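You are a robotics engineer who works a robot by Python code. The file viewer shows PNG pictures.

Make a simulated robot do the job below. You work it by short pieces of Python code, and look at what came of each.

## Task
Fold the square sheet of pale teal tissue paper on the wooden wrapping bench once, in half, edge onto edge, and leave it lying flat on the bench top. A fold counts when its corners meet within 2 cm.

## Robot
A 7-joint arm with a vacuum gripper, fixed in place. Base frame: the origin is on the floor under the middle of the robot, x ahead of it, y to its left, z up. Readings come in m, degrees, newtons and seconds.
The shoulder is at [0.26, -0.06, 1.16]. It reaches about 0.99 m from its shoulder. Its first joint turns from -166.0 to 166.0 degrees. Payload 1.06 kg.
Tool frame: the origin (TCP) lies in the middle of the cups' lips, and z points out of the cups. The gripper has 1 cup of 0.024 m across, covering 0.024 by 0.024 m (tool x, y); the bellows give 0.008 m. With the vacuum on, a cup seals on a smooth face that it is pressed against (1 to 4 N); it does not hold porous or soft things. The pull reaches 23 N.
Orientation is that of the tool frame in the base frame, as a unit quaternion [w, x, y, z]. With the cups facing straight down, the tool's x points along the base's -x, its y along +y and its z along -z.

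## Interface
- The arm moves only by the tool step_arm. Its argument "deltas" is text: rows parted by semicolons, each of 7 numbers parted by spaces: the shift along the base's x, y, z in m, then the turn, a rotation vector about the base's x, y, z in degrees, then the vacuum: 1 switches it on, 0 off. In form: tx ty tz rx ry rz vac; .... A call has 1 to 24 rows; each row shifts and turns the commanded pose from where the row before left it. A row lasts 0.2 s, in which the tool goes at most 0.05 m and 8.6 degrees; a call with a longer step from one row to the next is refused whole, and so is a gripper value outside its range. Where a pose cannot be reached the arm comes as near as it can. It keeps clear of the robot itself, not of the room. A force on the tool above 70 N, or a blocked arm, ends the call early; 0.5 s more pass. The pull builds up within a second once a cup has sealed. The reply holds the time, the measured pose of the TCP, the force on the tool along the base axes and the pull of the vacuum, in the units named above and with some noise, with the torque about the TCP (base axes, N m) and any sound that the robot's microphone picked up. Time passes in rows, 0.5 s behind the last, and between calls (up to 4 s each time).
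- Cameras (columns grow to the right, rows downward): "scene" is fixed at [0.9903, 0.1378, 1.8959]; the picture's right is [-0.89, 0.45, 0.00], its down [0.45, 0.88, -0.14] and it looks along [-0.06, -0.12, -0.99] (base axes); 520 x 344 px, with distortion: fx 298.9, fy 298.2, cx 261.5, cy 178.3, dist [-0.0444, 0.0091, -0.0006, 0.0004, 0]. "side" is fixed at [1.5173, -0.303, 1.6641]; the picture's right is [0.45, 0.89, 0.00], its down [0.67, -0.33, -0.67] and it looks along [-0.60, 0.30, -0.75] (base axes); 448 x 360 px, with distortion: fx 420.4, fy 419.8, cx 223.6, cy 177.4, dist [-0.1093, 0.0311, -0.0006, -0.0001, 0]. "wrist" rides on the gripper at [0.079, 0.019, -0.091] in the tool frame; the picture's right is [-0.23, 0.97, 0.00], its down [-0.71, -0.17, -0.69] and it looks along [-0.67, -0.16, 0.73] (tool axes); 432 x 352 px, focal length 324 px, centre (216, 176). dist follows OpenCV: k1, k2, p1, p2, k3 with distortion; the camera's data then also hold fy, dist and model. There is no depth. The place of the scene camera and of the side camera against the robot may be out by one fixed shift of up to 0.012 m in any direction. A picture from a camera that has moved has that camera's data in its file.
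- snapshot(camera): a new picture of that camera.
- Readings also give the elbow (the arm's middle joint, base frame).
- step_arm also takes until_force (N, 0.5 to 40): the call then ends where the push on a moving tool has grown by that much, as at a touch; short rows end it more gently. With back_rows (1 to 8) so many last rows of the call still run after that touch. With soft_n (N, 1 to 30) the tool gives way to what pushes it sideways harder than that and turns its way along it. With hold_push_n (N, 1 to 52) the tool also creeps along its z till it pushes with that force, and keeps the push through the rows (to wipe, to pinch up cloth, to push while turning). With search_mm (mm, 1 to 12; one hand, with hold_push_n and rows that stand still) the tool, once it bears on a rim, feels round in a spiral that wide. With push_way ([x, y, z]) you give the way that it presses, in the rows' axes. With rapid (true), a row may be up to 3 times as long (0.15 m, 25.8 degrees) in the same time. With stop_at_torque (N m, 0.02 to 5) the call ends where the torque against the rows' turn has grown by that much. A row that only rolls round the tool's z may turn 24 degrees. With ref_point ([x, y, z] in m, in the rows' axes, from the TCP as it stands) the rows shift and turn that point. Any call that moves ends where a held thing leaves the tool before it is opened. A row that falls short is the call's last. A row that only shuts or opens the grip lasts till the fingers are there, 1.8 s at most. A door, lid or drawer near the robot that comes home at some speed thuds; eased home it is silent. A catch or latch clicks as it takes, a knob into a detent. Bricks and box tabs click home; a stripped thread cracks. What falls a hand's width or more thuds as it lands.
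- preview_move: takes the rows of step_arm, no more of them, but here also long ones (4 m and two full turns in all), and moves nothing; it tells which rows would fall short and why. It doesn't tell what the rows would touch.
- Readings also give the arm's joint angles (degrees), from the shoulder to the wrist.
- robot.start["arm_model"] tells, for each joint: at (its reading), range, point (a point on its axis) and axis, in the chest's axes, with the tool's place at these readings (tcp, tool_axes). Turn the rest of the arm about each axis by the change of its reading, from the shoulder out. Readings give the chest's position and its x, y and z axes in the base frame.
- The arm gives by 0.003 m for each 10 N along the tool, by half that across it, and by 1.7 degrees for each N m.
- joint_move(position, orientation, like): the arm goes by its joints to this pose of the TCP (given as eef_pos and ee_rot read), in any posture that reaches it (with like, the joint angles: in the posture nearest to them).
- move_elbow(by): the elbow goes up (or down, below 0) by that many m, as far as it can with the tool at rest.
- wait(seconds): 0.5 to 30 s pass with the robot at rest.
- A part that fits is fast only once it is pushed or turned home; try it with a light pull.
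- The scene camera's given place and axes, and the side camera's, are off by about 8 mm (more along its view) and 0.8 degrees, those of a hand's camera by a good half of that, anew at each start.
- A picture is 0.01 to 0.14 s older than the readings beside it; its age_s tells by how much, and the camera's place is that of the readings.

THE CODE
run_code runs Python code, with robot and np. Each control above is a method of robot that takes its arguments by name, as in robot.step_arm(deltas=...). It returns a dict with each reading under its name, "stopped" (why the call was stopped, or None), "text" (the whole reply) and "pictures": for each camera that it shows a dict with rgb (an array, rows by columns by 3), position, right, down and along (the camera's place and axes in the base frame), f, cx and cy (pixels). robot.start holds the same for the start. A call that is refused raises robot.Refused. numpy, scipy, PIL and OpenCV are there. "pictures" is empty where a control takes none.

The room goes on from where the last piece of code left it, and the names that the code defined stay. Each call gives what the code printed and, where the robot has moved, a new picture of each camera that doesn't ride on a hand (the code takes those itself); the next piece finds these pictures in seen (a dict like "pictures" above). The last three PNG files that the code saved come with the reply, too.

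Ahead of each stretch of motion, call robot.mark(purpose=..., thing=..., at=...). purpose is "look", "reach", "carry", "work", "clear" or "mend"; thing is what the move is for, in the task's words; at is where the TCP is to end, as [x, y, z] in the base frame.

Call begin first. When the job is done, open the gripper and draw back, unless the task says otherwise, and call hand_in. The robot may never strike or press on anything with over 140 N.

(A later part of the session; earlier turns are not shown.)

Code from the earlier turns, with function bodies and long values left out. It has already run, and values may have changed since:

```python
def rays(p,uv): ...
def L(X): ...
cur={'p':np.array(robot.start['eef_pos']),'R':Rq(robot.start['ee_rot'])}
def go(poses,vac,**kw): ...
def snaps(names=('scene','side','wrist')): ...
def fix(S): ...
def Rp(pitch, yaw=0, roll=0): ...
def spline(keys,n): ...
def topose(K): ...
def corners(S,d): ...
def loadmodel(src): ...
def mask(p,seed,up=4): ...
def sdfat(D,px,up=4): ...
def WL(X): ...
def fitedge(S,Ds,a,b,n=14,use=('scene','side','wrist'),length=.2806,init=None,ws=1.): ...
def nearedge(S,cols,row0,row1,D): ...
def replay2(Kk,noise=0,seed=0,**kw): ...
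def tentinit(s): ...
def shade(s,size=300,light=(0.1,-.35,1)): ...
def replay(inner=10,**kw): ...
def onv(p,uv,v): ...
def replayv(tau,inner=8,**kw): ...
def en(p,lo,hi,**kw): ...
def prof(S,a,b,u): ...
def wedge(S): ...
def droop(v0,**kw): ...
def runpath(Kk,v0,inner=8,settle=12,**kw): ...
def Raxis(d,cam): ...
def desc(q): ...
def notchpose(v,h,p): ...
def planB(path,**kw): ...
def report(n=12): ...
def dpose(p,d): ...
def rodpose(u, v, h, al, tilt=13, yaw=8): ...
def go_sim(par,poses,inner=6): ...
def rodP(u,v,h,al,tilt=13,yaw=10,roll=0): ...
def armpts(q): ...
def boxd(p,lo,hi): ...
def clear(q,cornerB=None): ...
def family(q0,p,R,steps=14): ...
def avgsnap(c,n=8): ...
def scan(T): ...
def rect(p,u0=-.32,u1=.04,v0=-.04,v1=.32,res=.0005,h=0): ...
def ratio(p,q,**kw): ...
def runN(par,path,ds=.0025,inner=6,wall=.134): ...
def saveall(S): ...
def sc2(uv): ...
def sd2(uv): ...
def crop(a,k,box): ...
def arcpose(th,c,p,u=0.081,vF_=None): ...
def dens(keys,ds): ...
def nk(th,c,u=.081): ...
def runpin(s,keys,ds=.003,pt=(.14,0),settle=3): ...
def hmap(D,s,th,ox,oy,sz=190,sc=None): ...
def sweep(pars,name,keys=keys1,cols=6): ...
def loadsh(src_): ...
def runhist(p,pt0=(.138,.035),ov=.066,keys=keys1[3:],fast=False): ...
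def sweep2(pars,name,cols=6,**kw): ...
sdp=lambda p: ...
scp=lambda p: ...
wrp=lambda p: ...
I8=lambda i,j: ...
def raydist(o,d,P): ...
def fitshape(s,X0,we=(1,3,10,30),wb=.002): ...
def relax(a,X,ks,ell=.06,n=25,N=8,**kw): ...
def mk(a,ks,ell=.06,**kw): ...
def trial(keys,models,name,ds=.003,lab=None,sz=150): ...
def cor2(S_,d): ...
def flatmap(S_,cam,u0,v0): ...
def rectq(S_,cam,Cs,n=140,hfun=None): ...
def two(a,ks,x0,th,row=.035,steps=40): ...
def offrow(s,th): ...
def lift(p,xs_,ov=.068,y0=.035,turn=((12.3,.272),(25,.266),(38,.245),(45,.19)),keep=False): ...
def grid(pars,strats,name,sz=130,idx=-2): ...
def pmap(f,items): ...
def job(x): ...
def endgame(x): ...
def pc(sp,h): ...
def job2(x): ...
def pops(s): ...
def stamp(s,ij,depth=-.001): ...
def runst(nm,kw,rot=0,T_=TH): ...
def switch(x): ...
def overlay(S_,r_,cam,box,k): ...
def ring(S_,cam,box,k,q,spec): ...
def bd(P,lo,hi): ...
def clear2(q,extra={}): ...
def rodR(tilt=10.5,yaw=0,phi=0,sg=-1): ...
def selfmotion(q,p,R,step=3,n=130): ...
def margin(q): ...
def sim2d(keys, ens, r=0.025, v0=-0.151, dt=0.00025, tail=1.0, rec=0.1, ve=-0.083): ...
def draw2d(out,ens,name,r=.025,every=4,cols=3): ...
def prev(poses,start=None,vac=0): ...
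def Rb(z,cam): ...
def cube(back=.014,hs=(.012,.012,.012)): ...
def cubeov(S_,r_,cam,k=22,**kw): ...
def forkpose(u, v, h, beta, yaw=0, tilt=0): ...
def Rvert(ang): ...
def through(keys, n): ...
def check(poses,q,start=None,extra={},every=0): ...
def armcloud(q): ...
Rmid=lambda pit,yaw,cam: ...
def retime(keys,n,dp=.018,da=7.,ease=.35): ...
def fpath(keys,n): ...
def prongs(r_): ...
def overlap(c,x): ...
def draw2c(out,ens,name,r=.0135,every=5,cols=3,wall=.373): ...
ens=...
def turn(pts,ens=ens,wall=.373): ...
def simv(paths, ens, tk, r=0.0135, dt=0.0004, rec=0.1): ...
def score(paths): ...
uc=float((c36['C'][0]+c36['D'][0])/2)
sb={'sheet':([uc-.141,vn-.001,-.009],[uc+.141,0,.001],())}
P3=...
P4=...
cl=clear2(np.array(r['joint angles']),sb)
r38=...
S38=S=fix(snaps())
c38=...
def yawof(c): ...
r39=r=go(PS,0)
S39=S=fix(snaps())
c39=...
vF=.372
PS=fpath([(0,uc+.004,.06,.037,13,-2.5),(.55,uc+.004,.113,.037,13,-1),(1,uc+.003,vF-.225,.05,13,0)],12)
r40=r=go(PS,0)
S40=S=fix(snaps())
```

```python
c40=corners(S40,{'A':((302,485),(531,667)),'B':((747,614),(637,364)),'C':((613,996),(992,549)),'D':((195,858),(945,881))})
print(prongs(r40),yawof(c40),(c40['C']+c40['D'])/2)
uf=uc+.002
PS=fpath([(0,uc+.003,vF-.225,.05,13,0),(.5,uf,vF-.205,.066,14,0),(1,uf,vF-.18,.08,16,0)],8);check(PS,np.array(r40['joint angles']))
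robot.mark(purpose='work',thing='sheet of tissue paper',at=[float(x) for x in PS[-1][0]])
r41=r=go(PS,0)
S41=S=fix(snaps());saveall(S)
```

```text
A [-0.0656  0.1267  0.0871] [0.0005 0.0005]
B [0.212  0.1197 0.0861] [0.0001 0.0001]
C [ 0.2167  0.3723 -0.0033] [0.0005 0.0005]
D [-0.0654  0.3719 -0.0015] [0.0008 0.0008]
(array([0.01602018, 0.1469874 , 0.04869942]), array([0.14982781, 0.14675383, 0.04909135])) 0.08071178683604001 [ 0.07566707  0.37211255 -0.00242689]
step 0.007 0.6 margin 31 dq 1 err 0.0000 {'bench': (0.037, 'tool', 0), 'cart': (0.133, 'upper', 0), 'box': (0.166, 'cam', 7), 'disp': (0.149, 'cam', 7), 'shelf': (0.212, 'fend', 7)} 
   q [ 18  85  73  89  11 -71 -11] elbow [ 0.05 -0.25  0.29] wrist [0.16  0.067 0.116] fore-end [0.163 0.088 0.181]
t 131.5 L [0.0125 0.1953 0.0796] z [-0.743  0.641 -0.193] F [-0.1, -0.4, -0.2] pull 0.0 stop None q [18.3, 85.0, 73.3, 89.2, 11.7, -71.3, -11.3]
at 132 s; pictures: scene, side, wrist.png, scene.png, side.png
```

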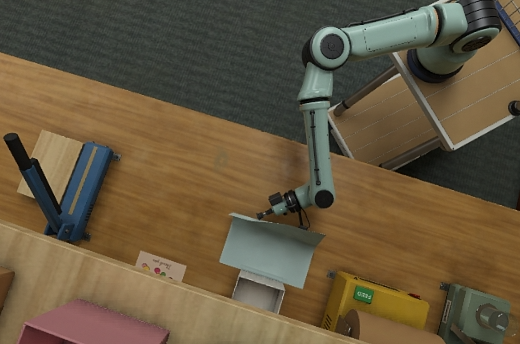

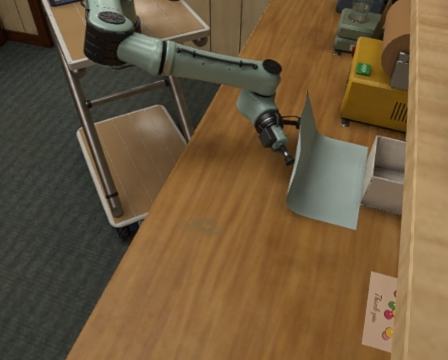

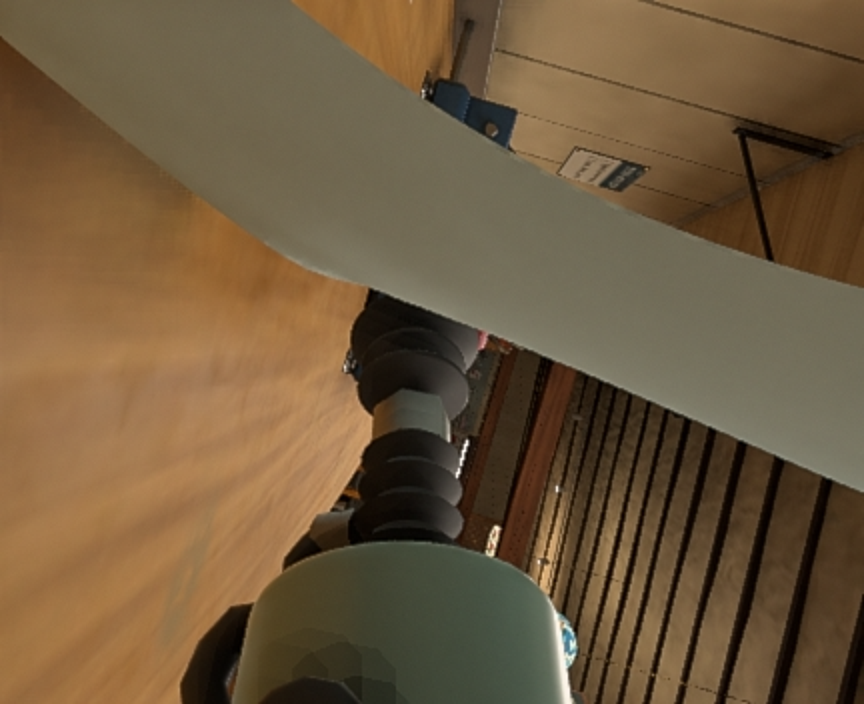

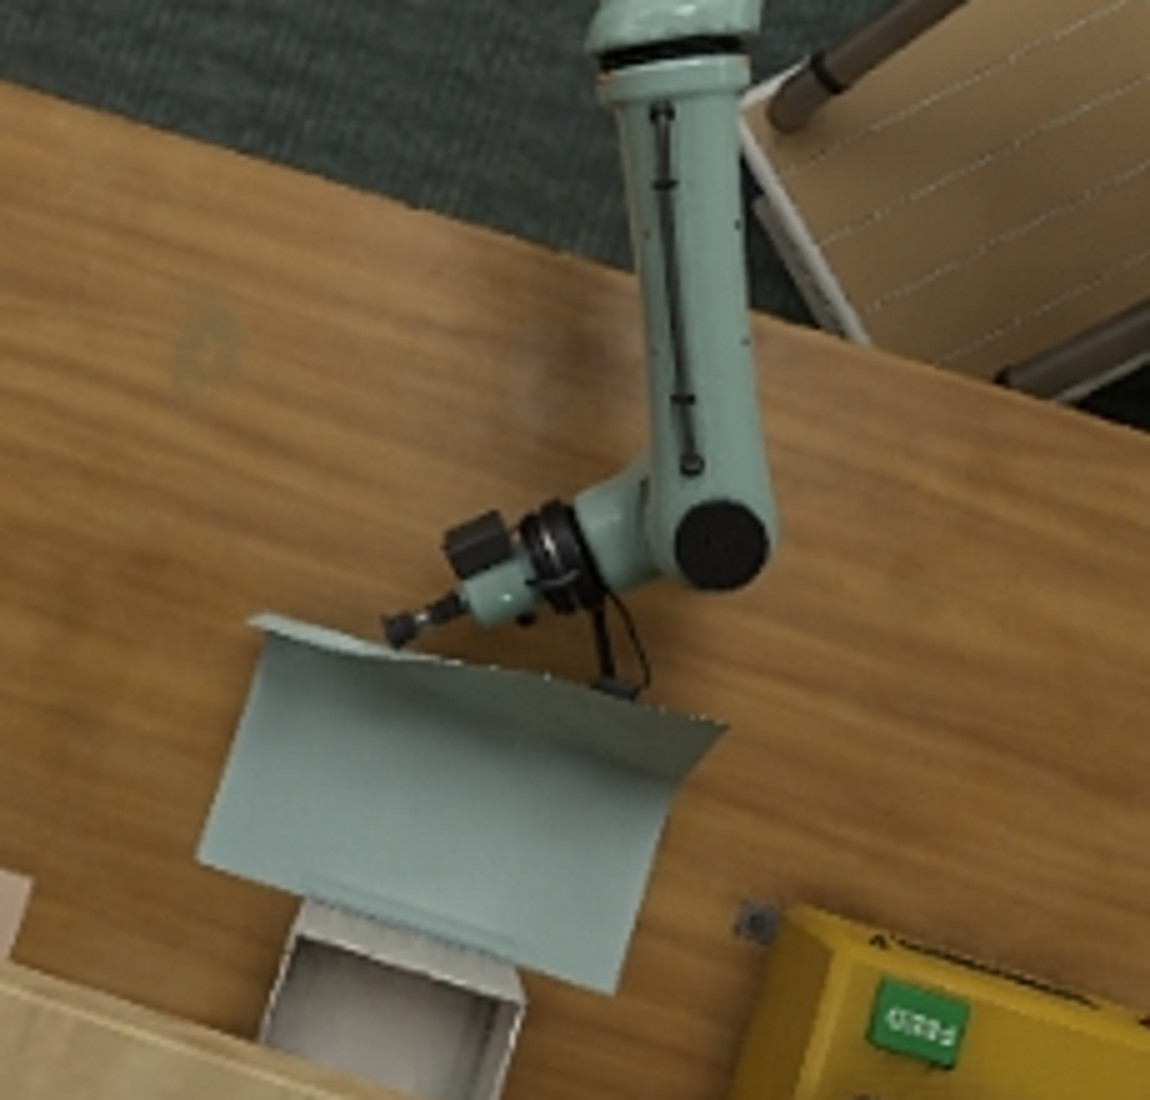

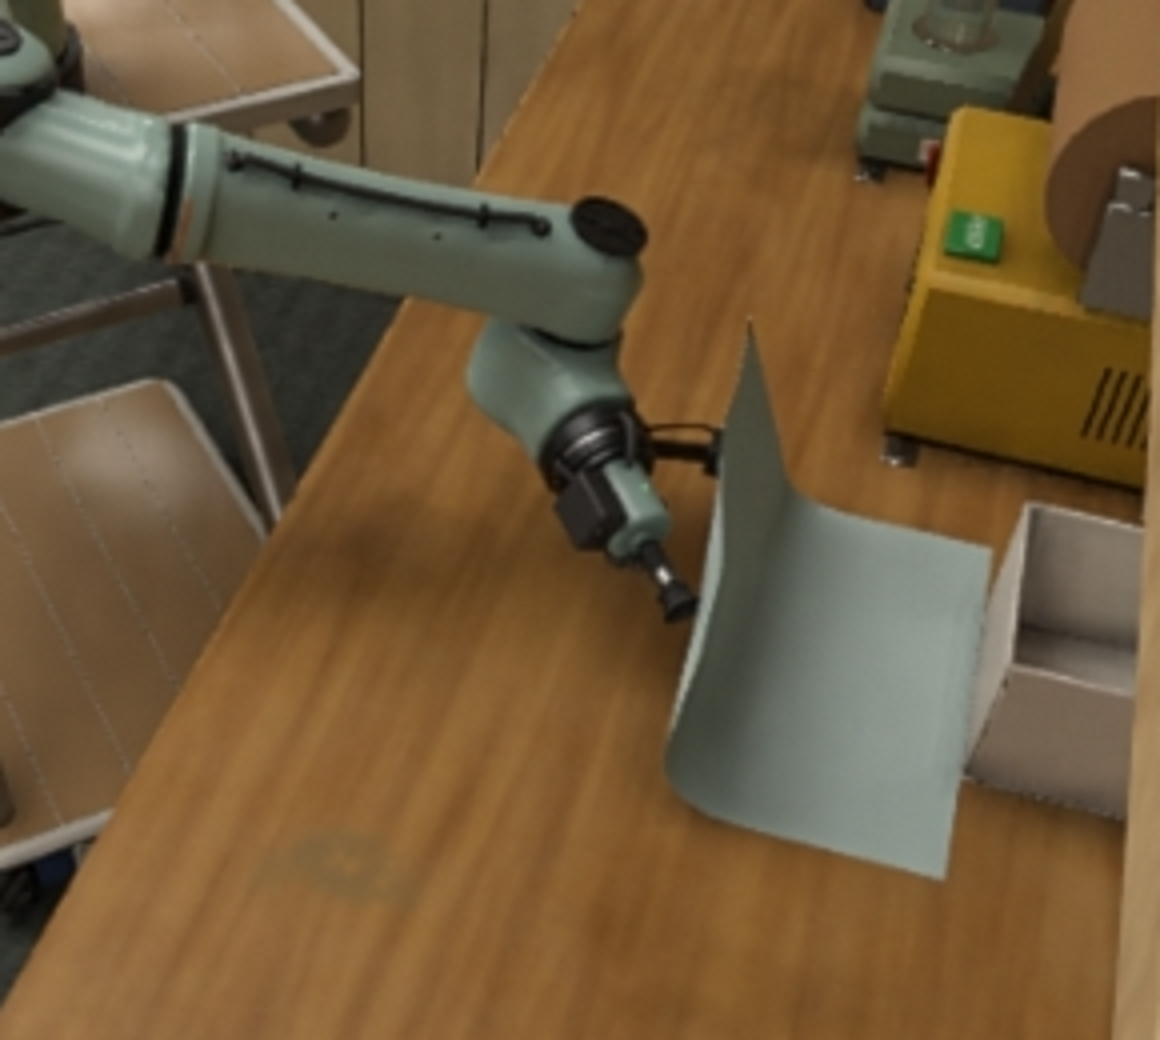

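```python
S=fix(snaps()); saveall(S)
print(cur)
import inspect
print(prongs(r41))
```

```text
{'p': array([1.00512833, 0.13138362, 0.98020271]), 'R': Rotation.from_matrix(array([[-0.01178652,  0.1979417 ,  0.98014293],
                            [ 0.9055552 ,  0.41781475, -0.07348889],
                            [-0.42406469,  0.88670735, -0.18417171]]))}
(array([0.01468169, 0.19341089, 0.08022231]), array([0.14848274, 0.19363476, 0.08160789]))
at 132 s; pictures: wrist.png, scene.png, side.png
```

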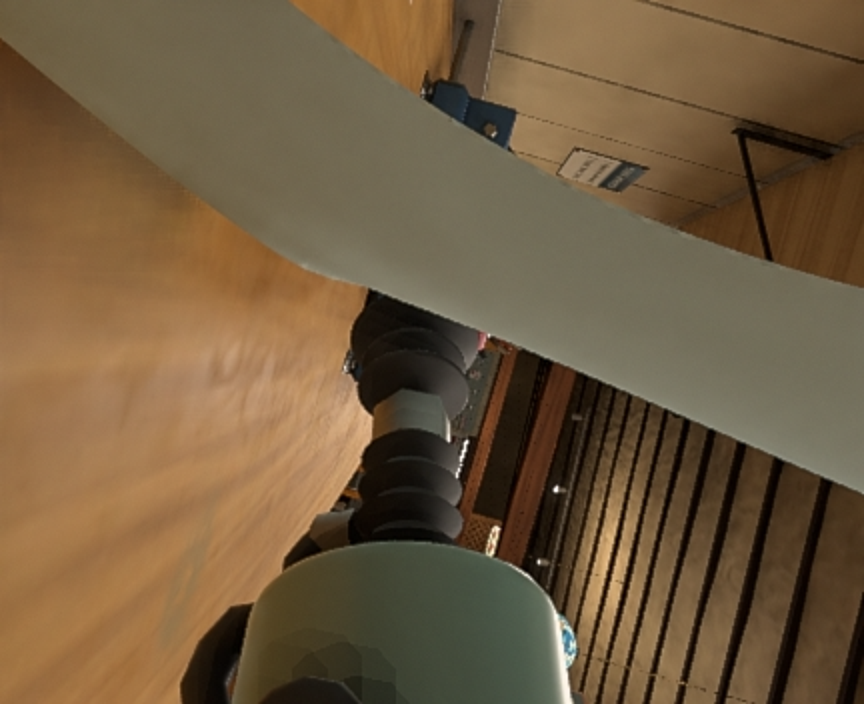

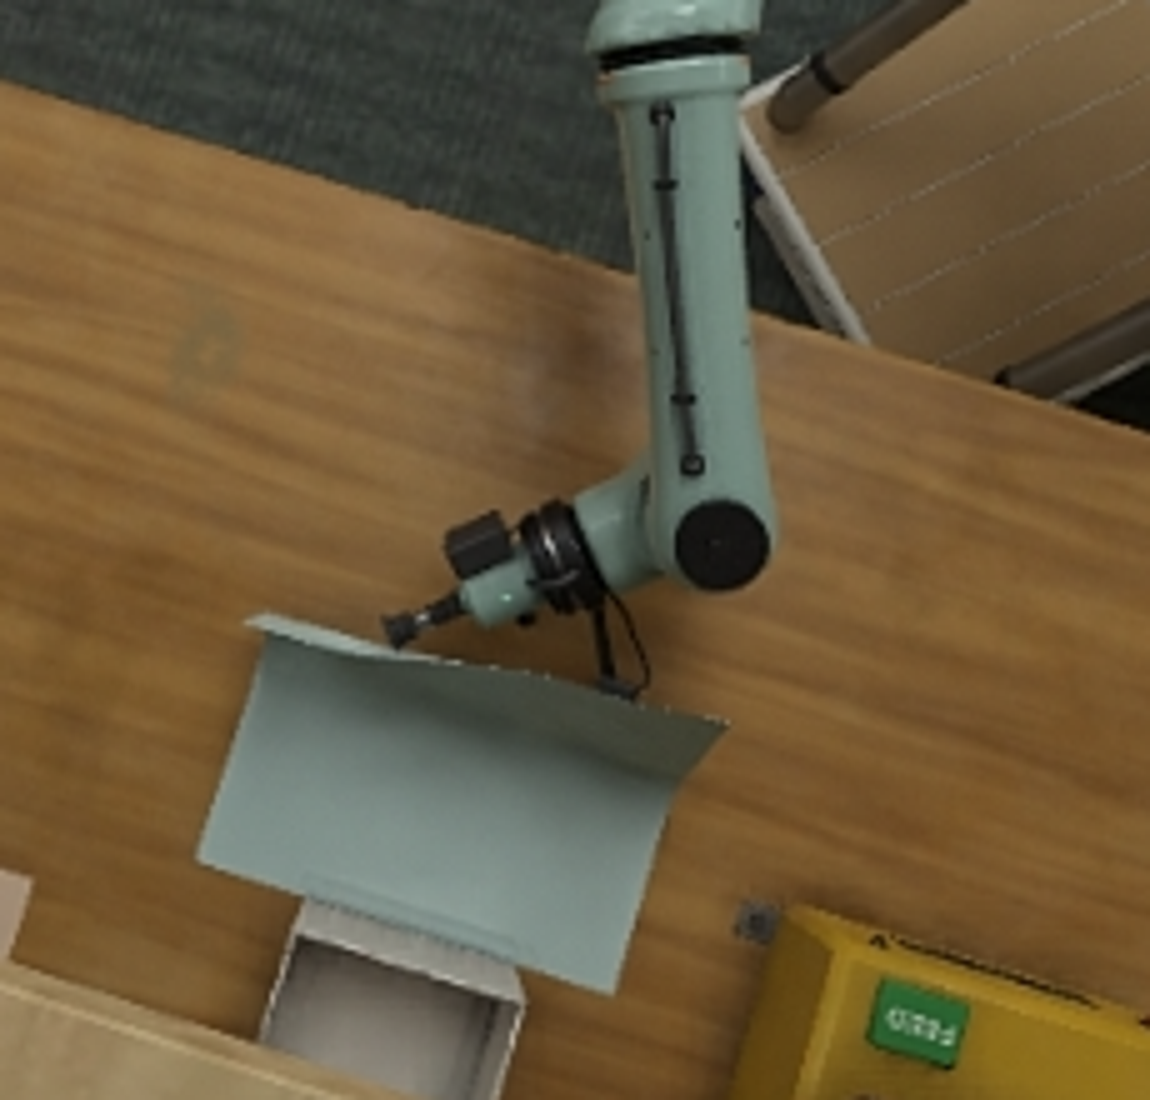

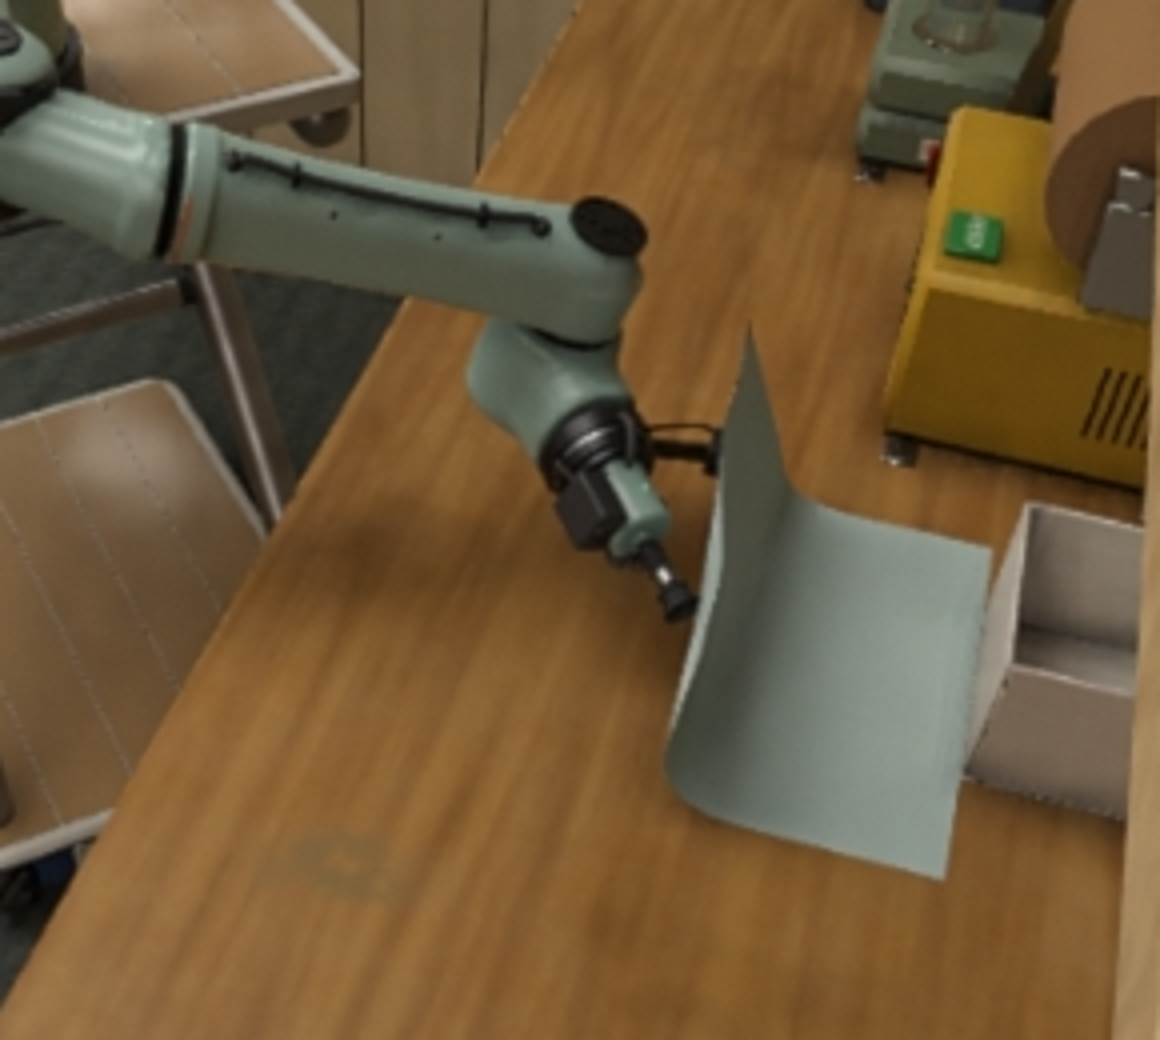

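```python
c=corners(S,{'A':((248,623),(675,720)),'B':((728,722),(751,320)),'C':((613,994),(992,549)),'D':((197,858),(945,880))})
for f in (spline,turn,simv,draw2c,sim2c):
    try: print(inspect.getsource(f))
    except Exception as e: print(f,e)
q41=np.array(r41['joints'] if 'joints' in r41 else [18.3,85.0,73.3,89.2,11.7,-71.3,-11.3]);print(r41.keys())
```

```text
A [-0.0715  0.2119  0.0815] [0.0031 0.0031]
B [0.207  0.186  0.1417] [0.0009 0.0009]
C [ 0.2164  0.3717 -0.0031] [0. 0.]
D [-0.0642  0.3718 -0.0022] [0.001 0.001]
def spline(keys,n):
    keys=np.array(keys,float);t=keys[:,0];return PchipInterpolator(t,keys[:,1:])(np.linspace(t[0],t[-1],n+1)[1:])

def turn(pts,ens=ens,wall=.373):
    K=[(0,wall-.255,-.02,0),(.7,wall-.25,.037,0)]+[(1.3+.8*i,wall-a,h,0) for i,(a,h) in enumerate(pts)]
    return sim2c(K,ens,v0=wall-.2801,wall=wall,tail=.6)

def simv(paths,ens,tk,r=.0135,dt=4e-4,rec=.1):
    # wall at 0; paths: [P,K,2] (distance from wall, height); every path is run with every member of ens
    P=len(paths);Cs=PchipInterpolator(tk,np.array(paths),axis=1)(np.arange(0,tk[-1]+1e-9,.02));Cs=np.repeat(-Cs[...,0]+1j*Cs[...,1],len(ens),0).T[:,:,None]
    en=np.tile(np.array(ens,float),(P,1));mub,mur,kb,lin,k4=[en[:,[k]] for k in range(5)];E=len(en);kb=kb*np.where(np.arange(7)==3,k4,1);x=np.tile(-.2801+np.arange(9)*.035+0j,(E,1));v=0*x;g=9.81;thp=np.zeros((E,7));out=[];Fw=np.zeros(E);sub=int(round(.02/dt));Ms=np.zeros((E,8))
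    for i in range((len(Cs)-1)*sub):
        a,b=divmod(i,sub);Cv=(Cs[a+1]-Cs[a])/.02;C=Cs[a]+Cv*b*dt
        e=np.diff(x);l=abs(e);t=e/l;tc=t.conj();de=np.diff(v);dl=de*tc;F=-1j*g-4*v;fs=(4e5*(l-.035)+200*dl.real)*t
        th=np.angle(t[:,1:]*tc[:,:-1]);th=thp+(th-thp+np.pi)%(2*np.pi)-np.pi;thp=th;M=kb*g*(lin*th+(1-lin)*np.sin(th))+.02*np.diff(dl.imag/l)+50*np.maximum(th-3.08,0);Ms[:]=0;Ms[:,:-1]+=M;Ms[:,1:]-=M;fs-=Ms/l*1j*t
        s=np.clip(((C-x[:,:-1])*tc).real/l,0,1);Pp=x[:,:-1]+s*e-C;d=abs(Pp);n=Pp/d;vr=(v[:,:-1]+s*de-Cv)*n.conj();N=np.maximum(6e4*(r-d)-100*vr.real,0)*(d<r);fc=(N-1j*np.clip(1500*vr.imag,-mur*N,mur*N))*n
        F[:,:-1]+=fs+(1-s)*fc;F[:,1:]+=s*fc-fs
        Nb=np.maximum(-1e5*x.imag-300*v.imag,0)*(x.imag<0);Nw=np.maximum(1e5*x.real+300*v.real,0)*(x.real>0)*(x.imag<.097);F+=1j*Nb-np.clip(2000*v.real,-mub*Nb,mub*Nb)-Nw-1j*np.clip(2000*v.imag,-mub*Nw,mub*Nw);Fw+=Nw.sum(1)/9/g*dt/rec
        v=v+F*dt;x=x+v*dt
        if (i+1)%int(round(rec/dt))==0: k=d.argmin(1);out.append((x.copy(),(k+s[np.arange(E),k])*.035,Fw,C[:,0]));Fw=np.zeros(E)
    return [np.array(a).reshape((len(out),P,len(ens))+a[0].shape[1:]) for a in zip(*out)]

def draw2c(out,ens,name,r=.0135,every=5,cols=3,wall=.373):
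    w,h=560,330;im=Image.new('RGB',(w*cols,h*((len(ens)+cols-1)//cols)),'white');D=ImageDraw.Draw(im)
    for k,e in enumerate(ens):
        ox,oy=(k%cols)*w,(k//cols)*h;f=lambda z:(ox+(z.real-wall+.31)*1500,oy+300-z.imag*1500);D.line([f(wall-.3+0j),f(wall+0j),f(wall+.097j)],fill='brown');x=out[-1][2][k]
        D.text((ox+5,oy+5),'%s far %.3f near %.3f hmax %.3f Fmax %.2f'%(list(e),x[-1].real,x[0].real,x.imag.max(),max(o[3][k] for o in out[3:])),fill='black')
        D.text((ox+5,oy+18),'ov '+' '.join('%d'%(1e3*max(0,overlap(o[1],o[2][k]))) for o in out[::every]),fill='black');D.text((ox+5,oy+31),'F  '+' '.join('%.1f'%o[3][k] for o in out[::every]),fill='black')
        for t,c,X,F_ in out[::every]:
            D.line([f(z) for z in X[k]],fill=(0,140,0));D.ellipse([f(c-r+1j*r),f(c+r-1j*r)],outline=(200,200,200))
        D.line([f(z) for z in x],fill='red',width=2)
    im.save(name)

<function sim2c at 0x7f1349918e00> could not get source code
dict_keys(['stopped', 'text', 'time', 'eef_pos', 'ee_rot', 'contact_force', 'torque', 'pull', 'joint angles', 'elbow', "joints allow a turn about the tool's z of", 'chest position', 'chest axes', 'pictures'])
at 132 s; pictures: none, as the robot has not moved
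```

```python
q=np.array(r41['joint angles'],float)
try:
    print(desc(q)); qq=q
except Exception as e: print(e)
keys=[(0,0.082,vF-0.18,0.08,16),(0.25,0.082,vF-0.177,0.081,16.3),(0.8,0.081,vF-0.163,0.082,18.5),(1.9,0.079,vF-0.132,0.072,27.5),(2.2,0.079,vF-0.128,0.071,29)]
P=fpath([k+(0,) for k in keys],11)
qn=check(P,q)
```

```text
q [ 18  85  73  89  12 -71 -11] elbow [ 0.05 -0.25  0.28] wrist [0.161 0.067 0.119] fore-end [0.162 0.088 0.184]
step 0.007 1.9 margin 33 dq 2 err 0.0000 {'bench': (0.055, 'cam', 10), 'cart': (0.137, 'upper', 0), 'box': (0.112, 'cam', 10), 'disp': (0.134, 'cam', 10), 'shelf': (0.147, 'fend', 10)} 
   q [ 10  85  73  73  25 -64 -28] elbow [ 0.09 -0.2   0.29] wrist [0.157 0.13  0.134] fore-end [0.146 0.151 0.198]
at 132 s; pictures: none, as the robot has not moved
```

```python
robot.mark(purpose='work',thing='sheet of pale teal tissue paper',at=[float(x) for x in P[-1][0]])
r42=go(P,0)
S42=fix(snaps()); saveall(S42); print(prongs(r42))
```

```text
t 134.7 L [0.0103 0.2473 0.0685] z [-0.746  0.577 -0.332] F [-0.2, -0.7, -0.3] pull 0.0 stop None q [9.9, 84.3, 72.1, 72.8, 25.6, -64.3, -27.7]
(array([0.01258022, 0.24557725, 0.06954182]), array([0.14637873, 0.24667497, 0.07074401]))
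at 135 s; pictures: scene, side, wrist.png, scene.png, side.png
```

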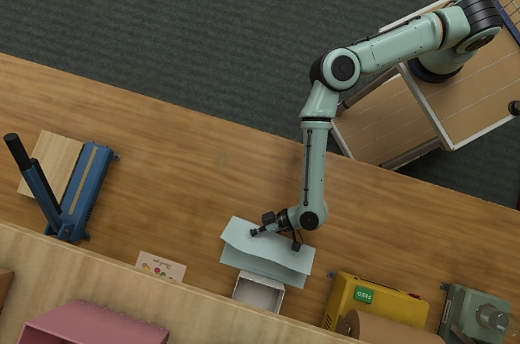

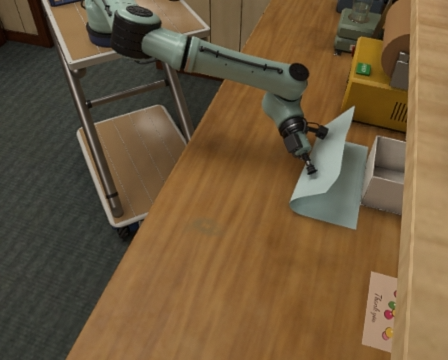

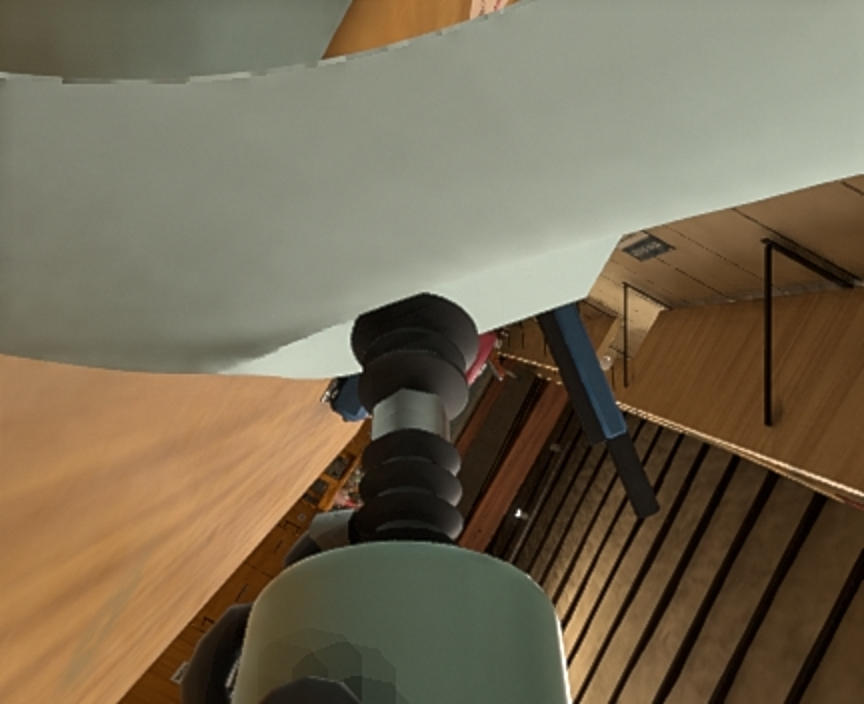

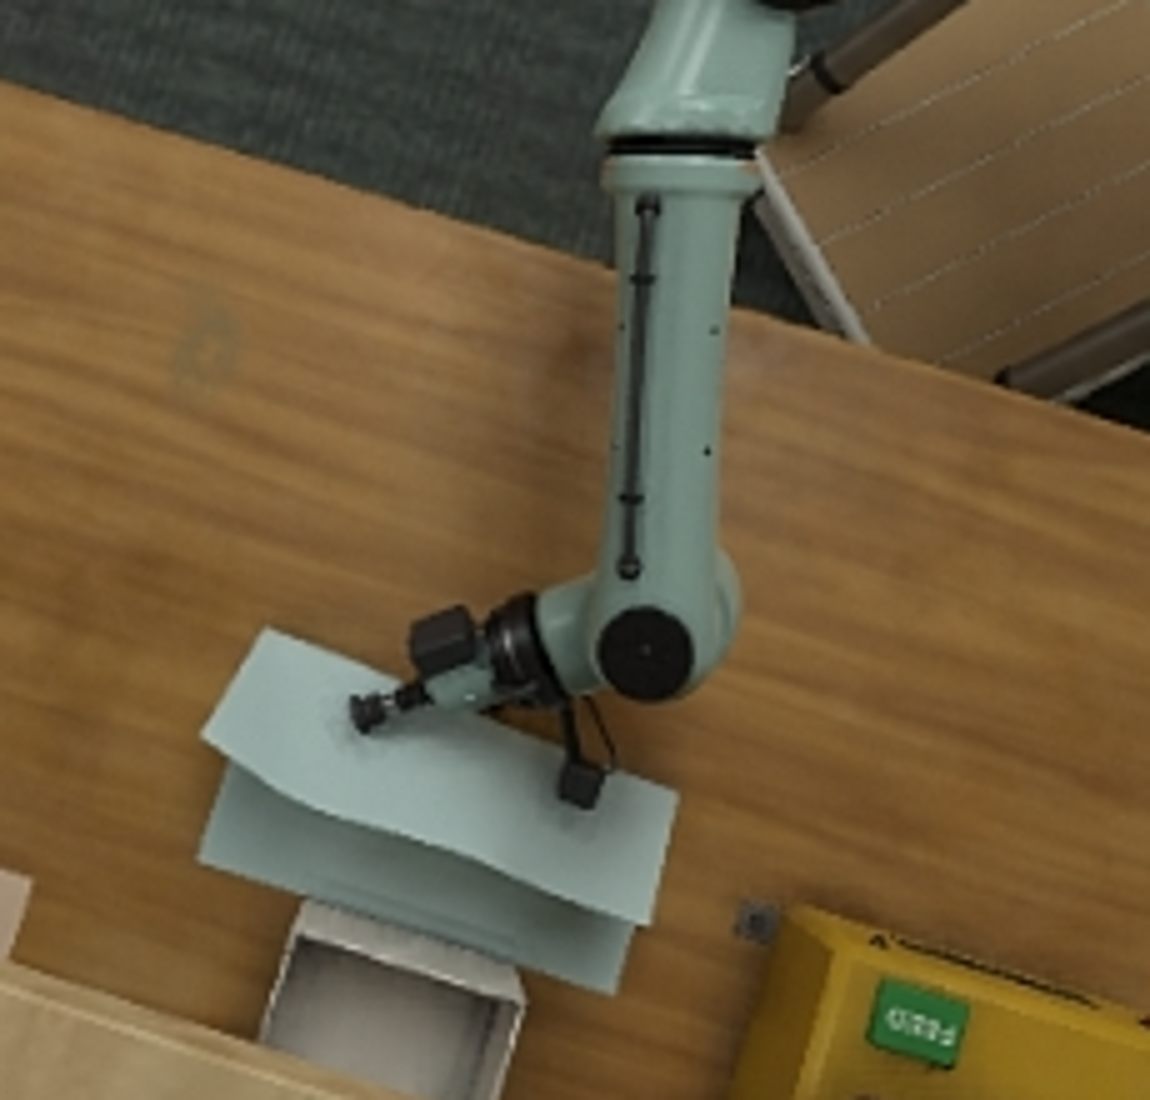

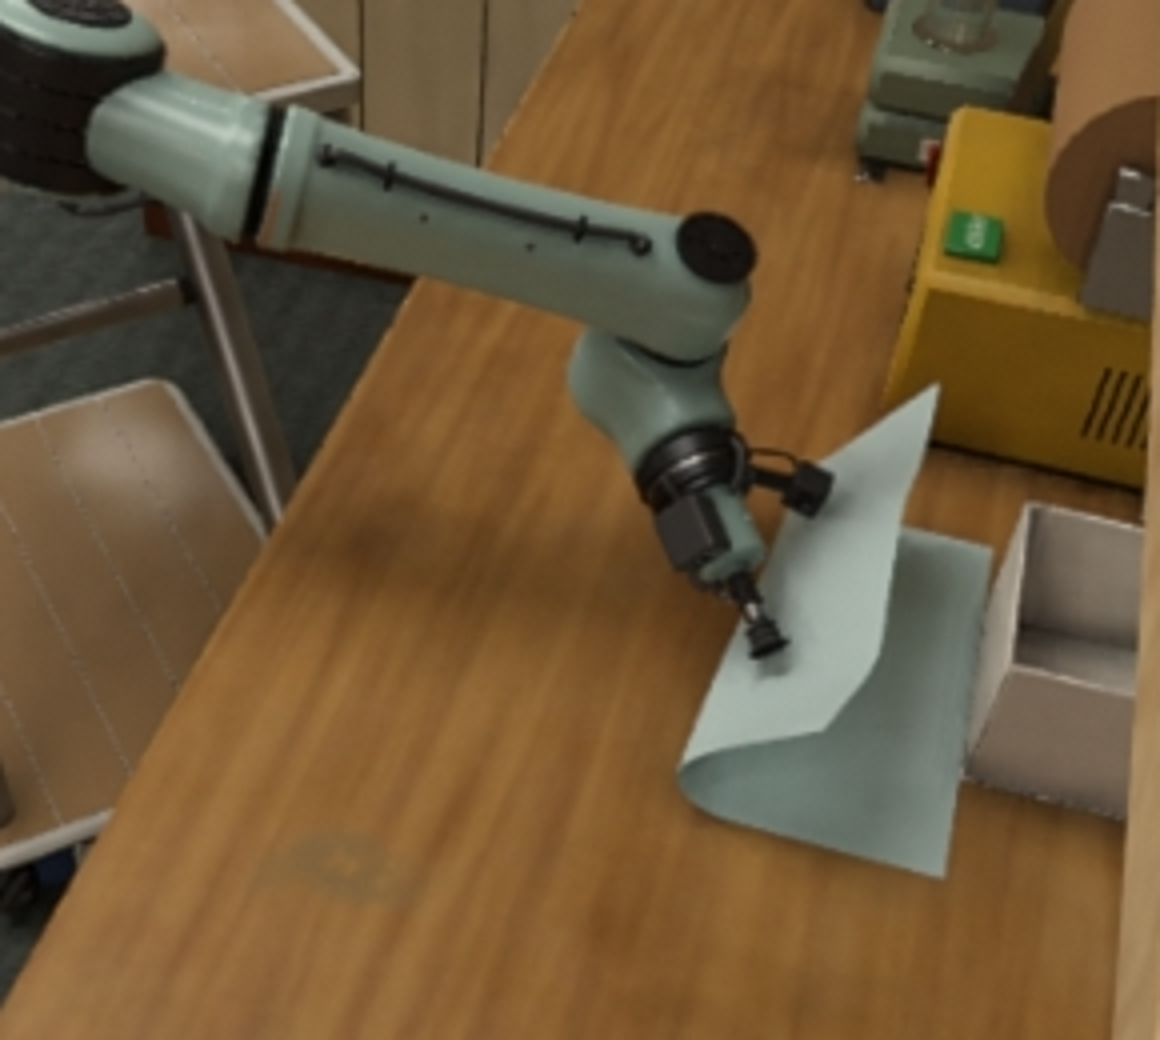

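```python
c=corners(S42,{'A':((202,737),(825,730)),'B':((650,924),(939,382)),'C':((613,994),(992,549)),'D':((197,858),(945,880)),'foldL':((268,627),(679,772))})
print(c['A']-c['D'],c['B']-c['C'],np.linalg.norm(c['A']-c['B']))
print(ens)
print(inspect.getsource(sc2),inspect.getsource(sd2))
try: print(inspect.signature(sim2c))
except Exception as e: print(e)
```

```text
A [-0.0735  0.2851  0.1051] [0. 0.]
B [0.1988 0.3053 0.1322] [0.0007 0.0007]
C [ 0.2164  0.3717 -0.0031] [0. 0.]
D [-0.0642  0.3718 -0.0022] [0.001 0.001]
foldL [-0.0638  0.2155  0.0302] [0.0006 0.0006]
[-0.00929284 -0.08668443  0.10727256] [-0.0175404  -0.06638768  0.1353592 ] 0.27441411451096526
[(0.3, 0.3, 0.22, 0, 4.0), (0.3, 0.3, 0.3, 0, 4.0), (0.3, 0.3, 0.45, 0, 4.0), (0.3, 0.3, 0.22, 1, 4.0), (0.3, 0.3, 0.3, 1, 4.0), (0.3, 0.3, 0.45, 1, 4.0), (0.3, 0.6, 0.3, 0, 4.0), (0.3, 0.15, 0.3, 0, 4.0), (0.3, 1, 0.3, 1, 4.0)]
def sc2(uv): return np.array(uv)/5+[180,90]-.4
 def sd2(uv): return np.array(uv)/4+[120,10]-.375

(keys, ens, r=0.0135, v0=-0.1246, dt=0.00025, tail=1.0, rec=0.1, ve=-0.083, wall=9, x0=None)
at 135 s; pictures: none, as the robot has not moved
```

```python
print(L(S42['scene']['position']),L(S42['side']['position']))
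```

```text
[0.02514566 0.19194899 0.98345706] [-0.66011445  0.25303223  0.76120808]
at 135 s; pictures: none, as the robot has not moved
```

```python
Sd=avgsnap('side',8);Sc=avgsnap('scene',8)
crop(Sd['rgb'],10,(280,95,375,235)).save('a.png');crop(Sc['rgb'],10,(210,205,325,295)).save('b.png')
def onu(p,uv,u):
    r=rays(p,[uv])[0];o=L(np.array(p['position']));d=L(np.array(p['position'])+r)-o;return o+d*(u-o[0])/d[0]
for px,u in [((825,730),-.0735),((760,742),-.07),((700,757),-.066),((679,772),-.064),((683,792),-.064),((700,810),-.064),((750,828),-.064),((820,847),-.064)]:
    print(px,onu(Sd,sd2(px),u).round(4))
for u in (.2,.205,.21,.215): print(onu(Sc,sc2((678,795)),u).round(4))
```

```text
(825, 730) [-0.0735  0.2851  0.1051]
(760, 742) [-0.07    0.2548  0.0793]
(700, 757) [-0.066   0.2257  0.0501]
(679, 772) [-0.064   0.2161  0.0305]
(683, 792) [-0.064   0.2206  0.0142]
(700, 810) [-0.064   0.2321  0.0023]
(750, 828) [-0.064   0.2617 -0.0019]
(820, 847) [-0.064   0.302  -0.0023]
[0.2    0.2338 0.0996]
[0.205  0.235  0.0743]
[0.21   0.2362 0.0491]
[0.215  0.2374 0.0238]
at 135 s; pictures: a.png, b.png
```

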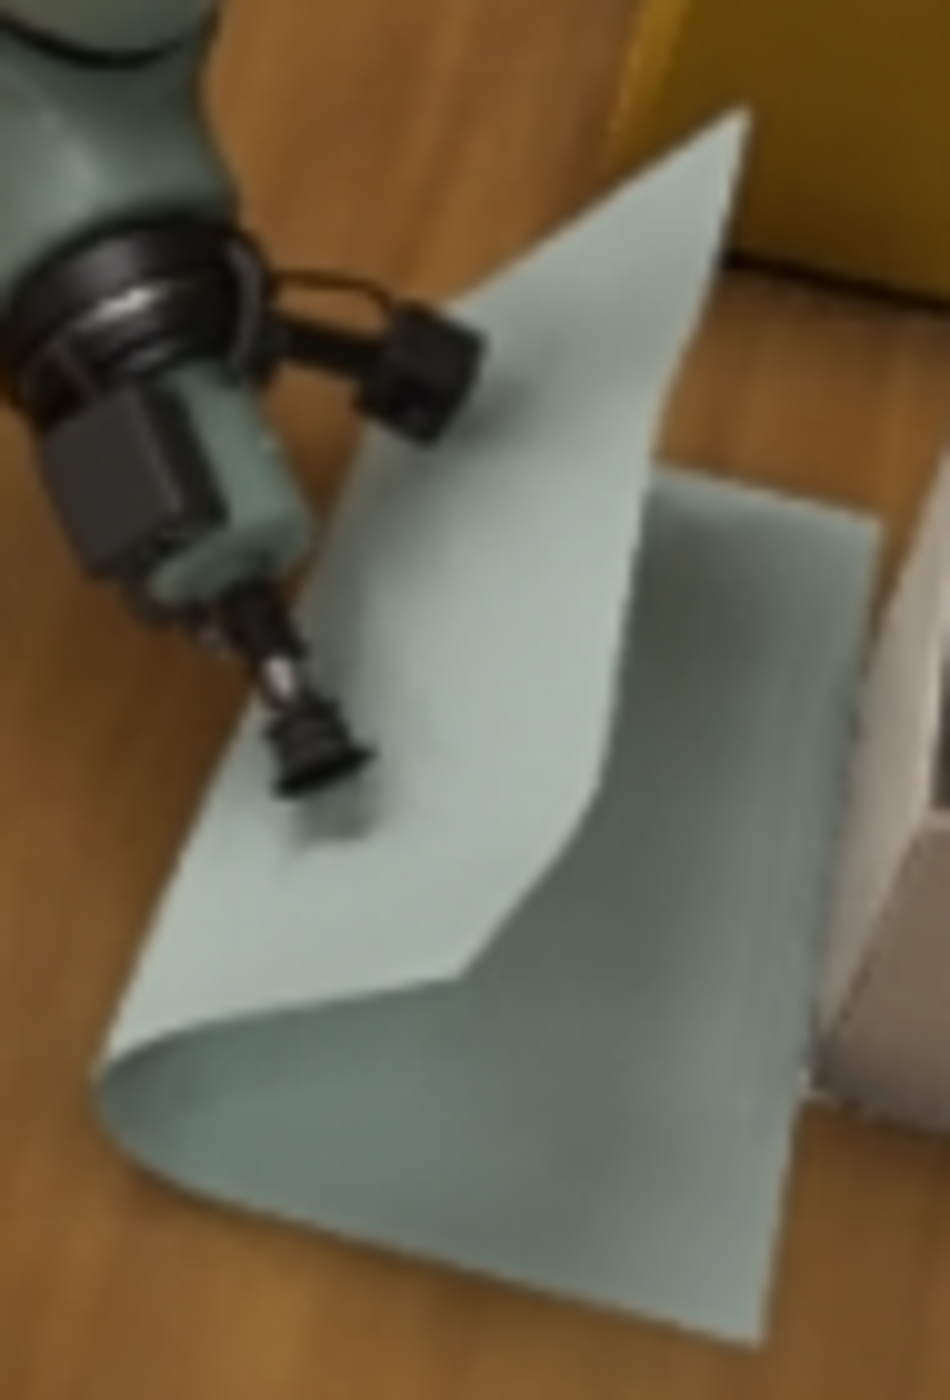

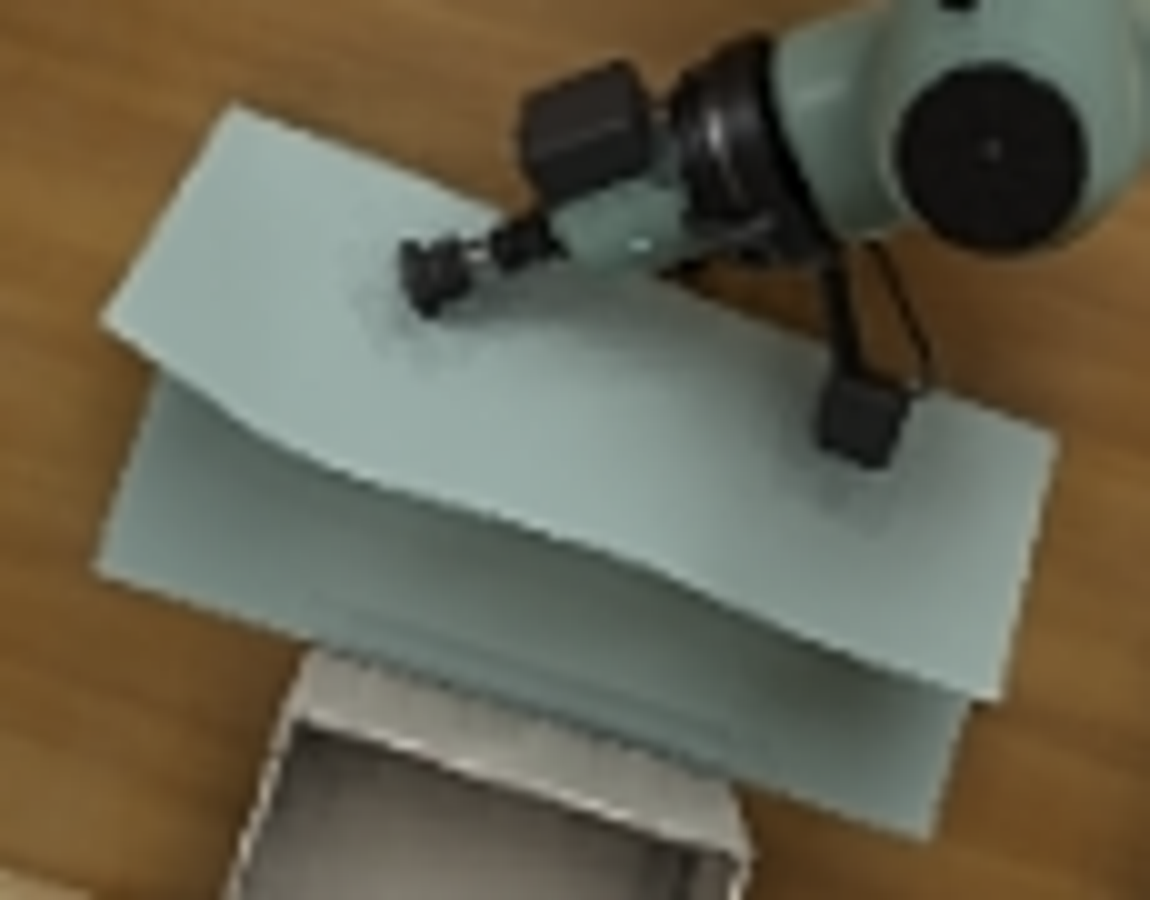

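```python
import time;t0=time.time()
ens1=[(0.3,0.3,kb,lin,1.0) for lin in (0,1) for kb in (.22,.3,.45)]
o=turn([(0.22,.055),(0.18,.081),(0.163,.082),(0.1265,.0695),(0.1265,.0695)],ens1,wall=.372)
for k,e in enumerate(ens1):
    x=o[-1][2][k];print(e,' '.join('(%.3f,%.3f)'%(z.real,z.imag) for z in x[:7]))
print(time.time()-t0)
Sw=avgsnap('wrist',4);crop(Sw['rgb'],2,(0,0,432,352)).save('w.png')
```

```text
(0.3, 0.3, 0.22, 0, 1.0) (0.275,0.064) (0.241,0.055) (0.210,0.039) (0.198,0.006) (0.232,-0.000) (0.267,-0.000) (0.302,-0.000)
(0.3, 0.3, 0.3, 0, 1.0) (0.285,0.067) (0.252,0.058) (0.219,0.044) (0.201,0.015) (0.232,-0.000) (0.267,-0.000) (0.302,-0.000)
(0.3, 0.3, 0.45, 0, 1.0) (0.329,0.109) (0.298,0.092) (0.268,0.074) (0.243,0.049) (0.236,0.015) (0.267,-0.000) (0.302,-0.000)
(0.3, 0.3, 0.22, 1, 1.0) (0.295,0.060) (0.260,0.059) (0.226,0.052) (0.206,0.023) (0.232,-0.000) (0.267,-0.000) (0.302,-0.000)
(0.3, 0.3, 0.3, 1, 1.0) (0.304,0.066) (0.269,0.062) (0.235,0.054) (0.211,0.028) (0.232,-0.000) (0.267,-0.000) (0.302,-0.000)
(0.3, 0.3, 0.45, 1, 1.0) (0.330,0.129) (0.302,0.108) (0.275,0.085) (0.253,0.058) (0.243,0.025) (0.267,-0.000) (0.302,-0.001)
6.664073467254639
at 135 s; pictures: w.png
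```

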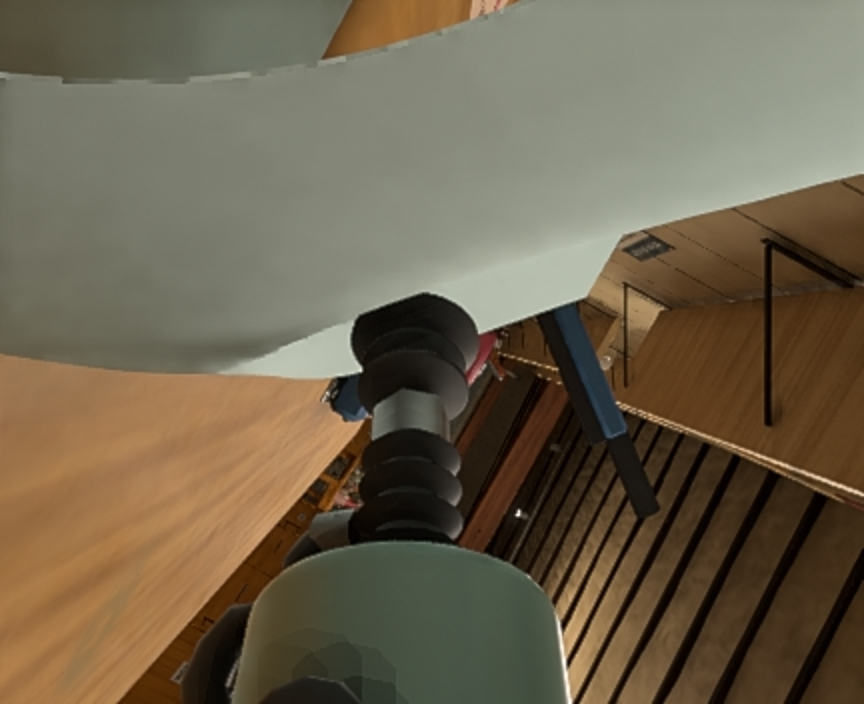

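```python
q=np.array(r42['joint angles'],float)
keys=[(0,0.079,vF-0.128,0.071,29,0),(0.3,0.079,vF-0.1255,0.0697,30,-0.4),(1.3,0.0805,vF-0.108,0.056,38.5,-3.6),(1.6,0.081,vF-0.106,0.054,39.5,-4)]
P=fpath(keys,8)
qn=check(P,q)
robot.mark(purpose='work',thing='sheet of pale teal tissue paper',at=[float(x) for x in P[-1][0]])
r43=go(P,0)
S43=fix(snaps()); saveall(S43); print(prongs(r43))
```

```text
step 0.006 2.2 margin 33 dq 3 err 0.0000 {'bench': (0.038, 'cam', 7), 'cart': (0.137, 'upper', 5), 'box': (0.09, 'tool', 7), 'disp': (0.13, 'cam', 6), 'shelf': (0.121, 'fend', 7)} 
   q [  6  85  71  63  34 -58 -43] elbow [ 0.11 -0.18  0.28] wrist [0.152 0.16  0.137] fore-end [0.131 0.18  0.198]
t 136.8 L [0.0113 0.2735 0.051 ] z [-0.708  0.564 -0.425] F [0.0, 0.0, -0.1] pull 0.0 stop None q [5.6, 85.0, 70.6, 63.0, 34.4, -58.0, -42.5]
(array([0.01342809, 0.27184885, 0.05231839]), array([0.14696055, 0.26326724, 0.0526789 ]))
at 137 s; pictures: scene, side, wrist.png, scene.png, side.png
```

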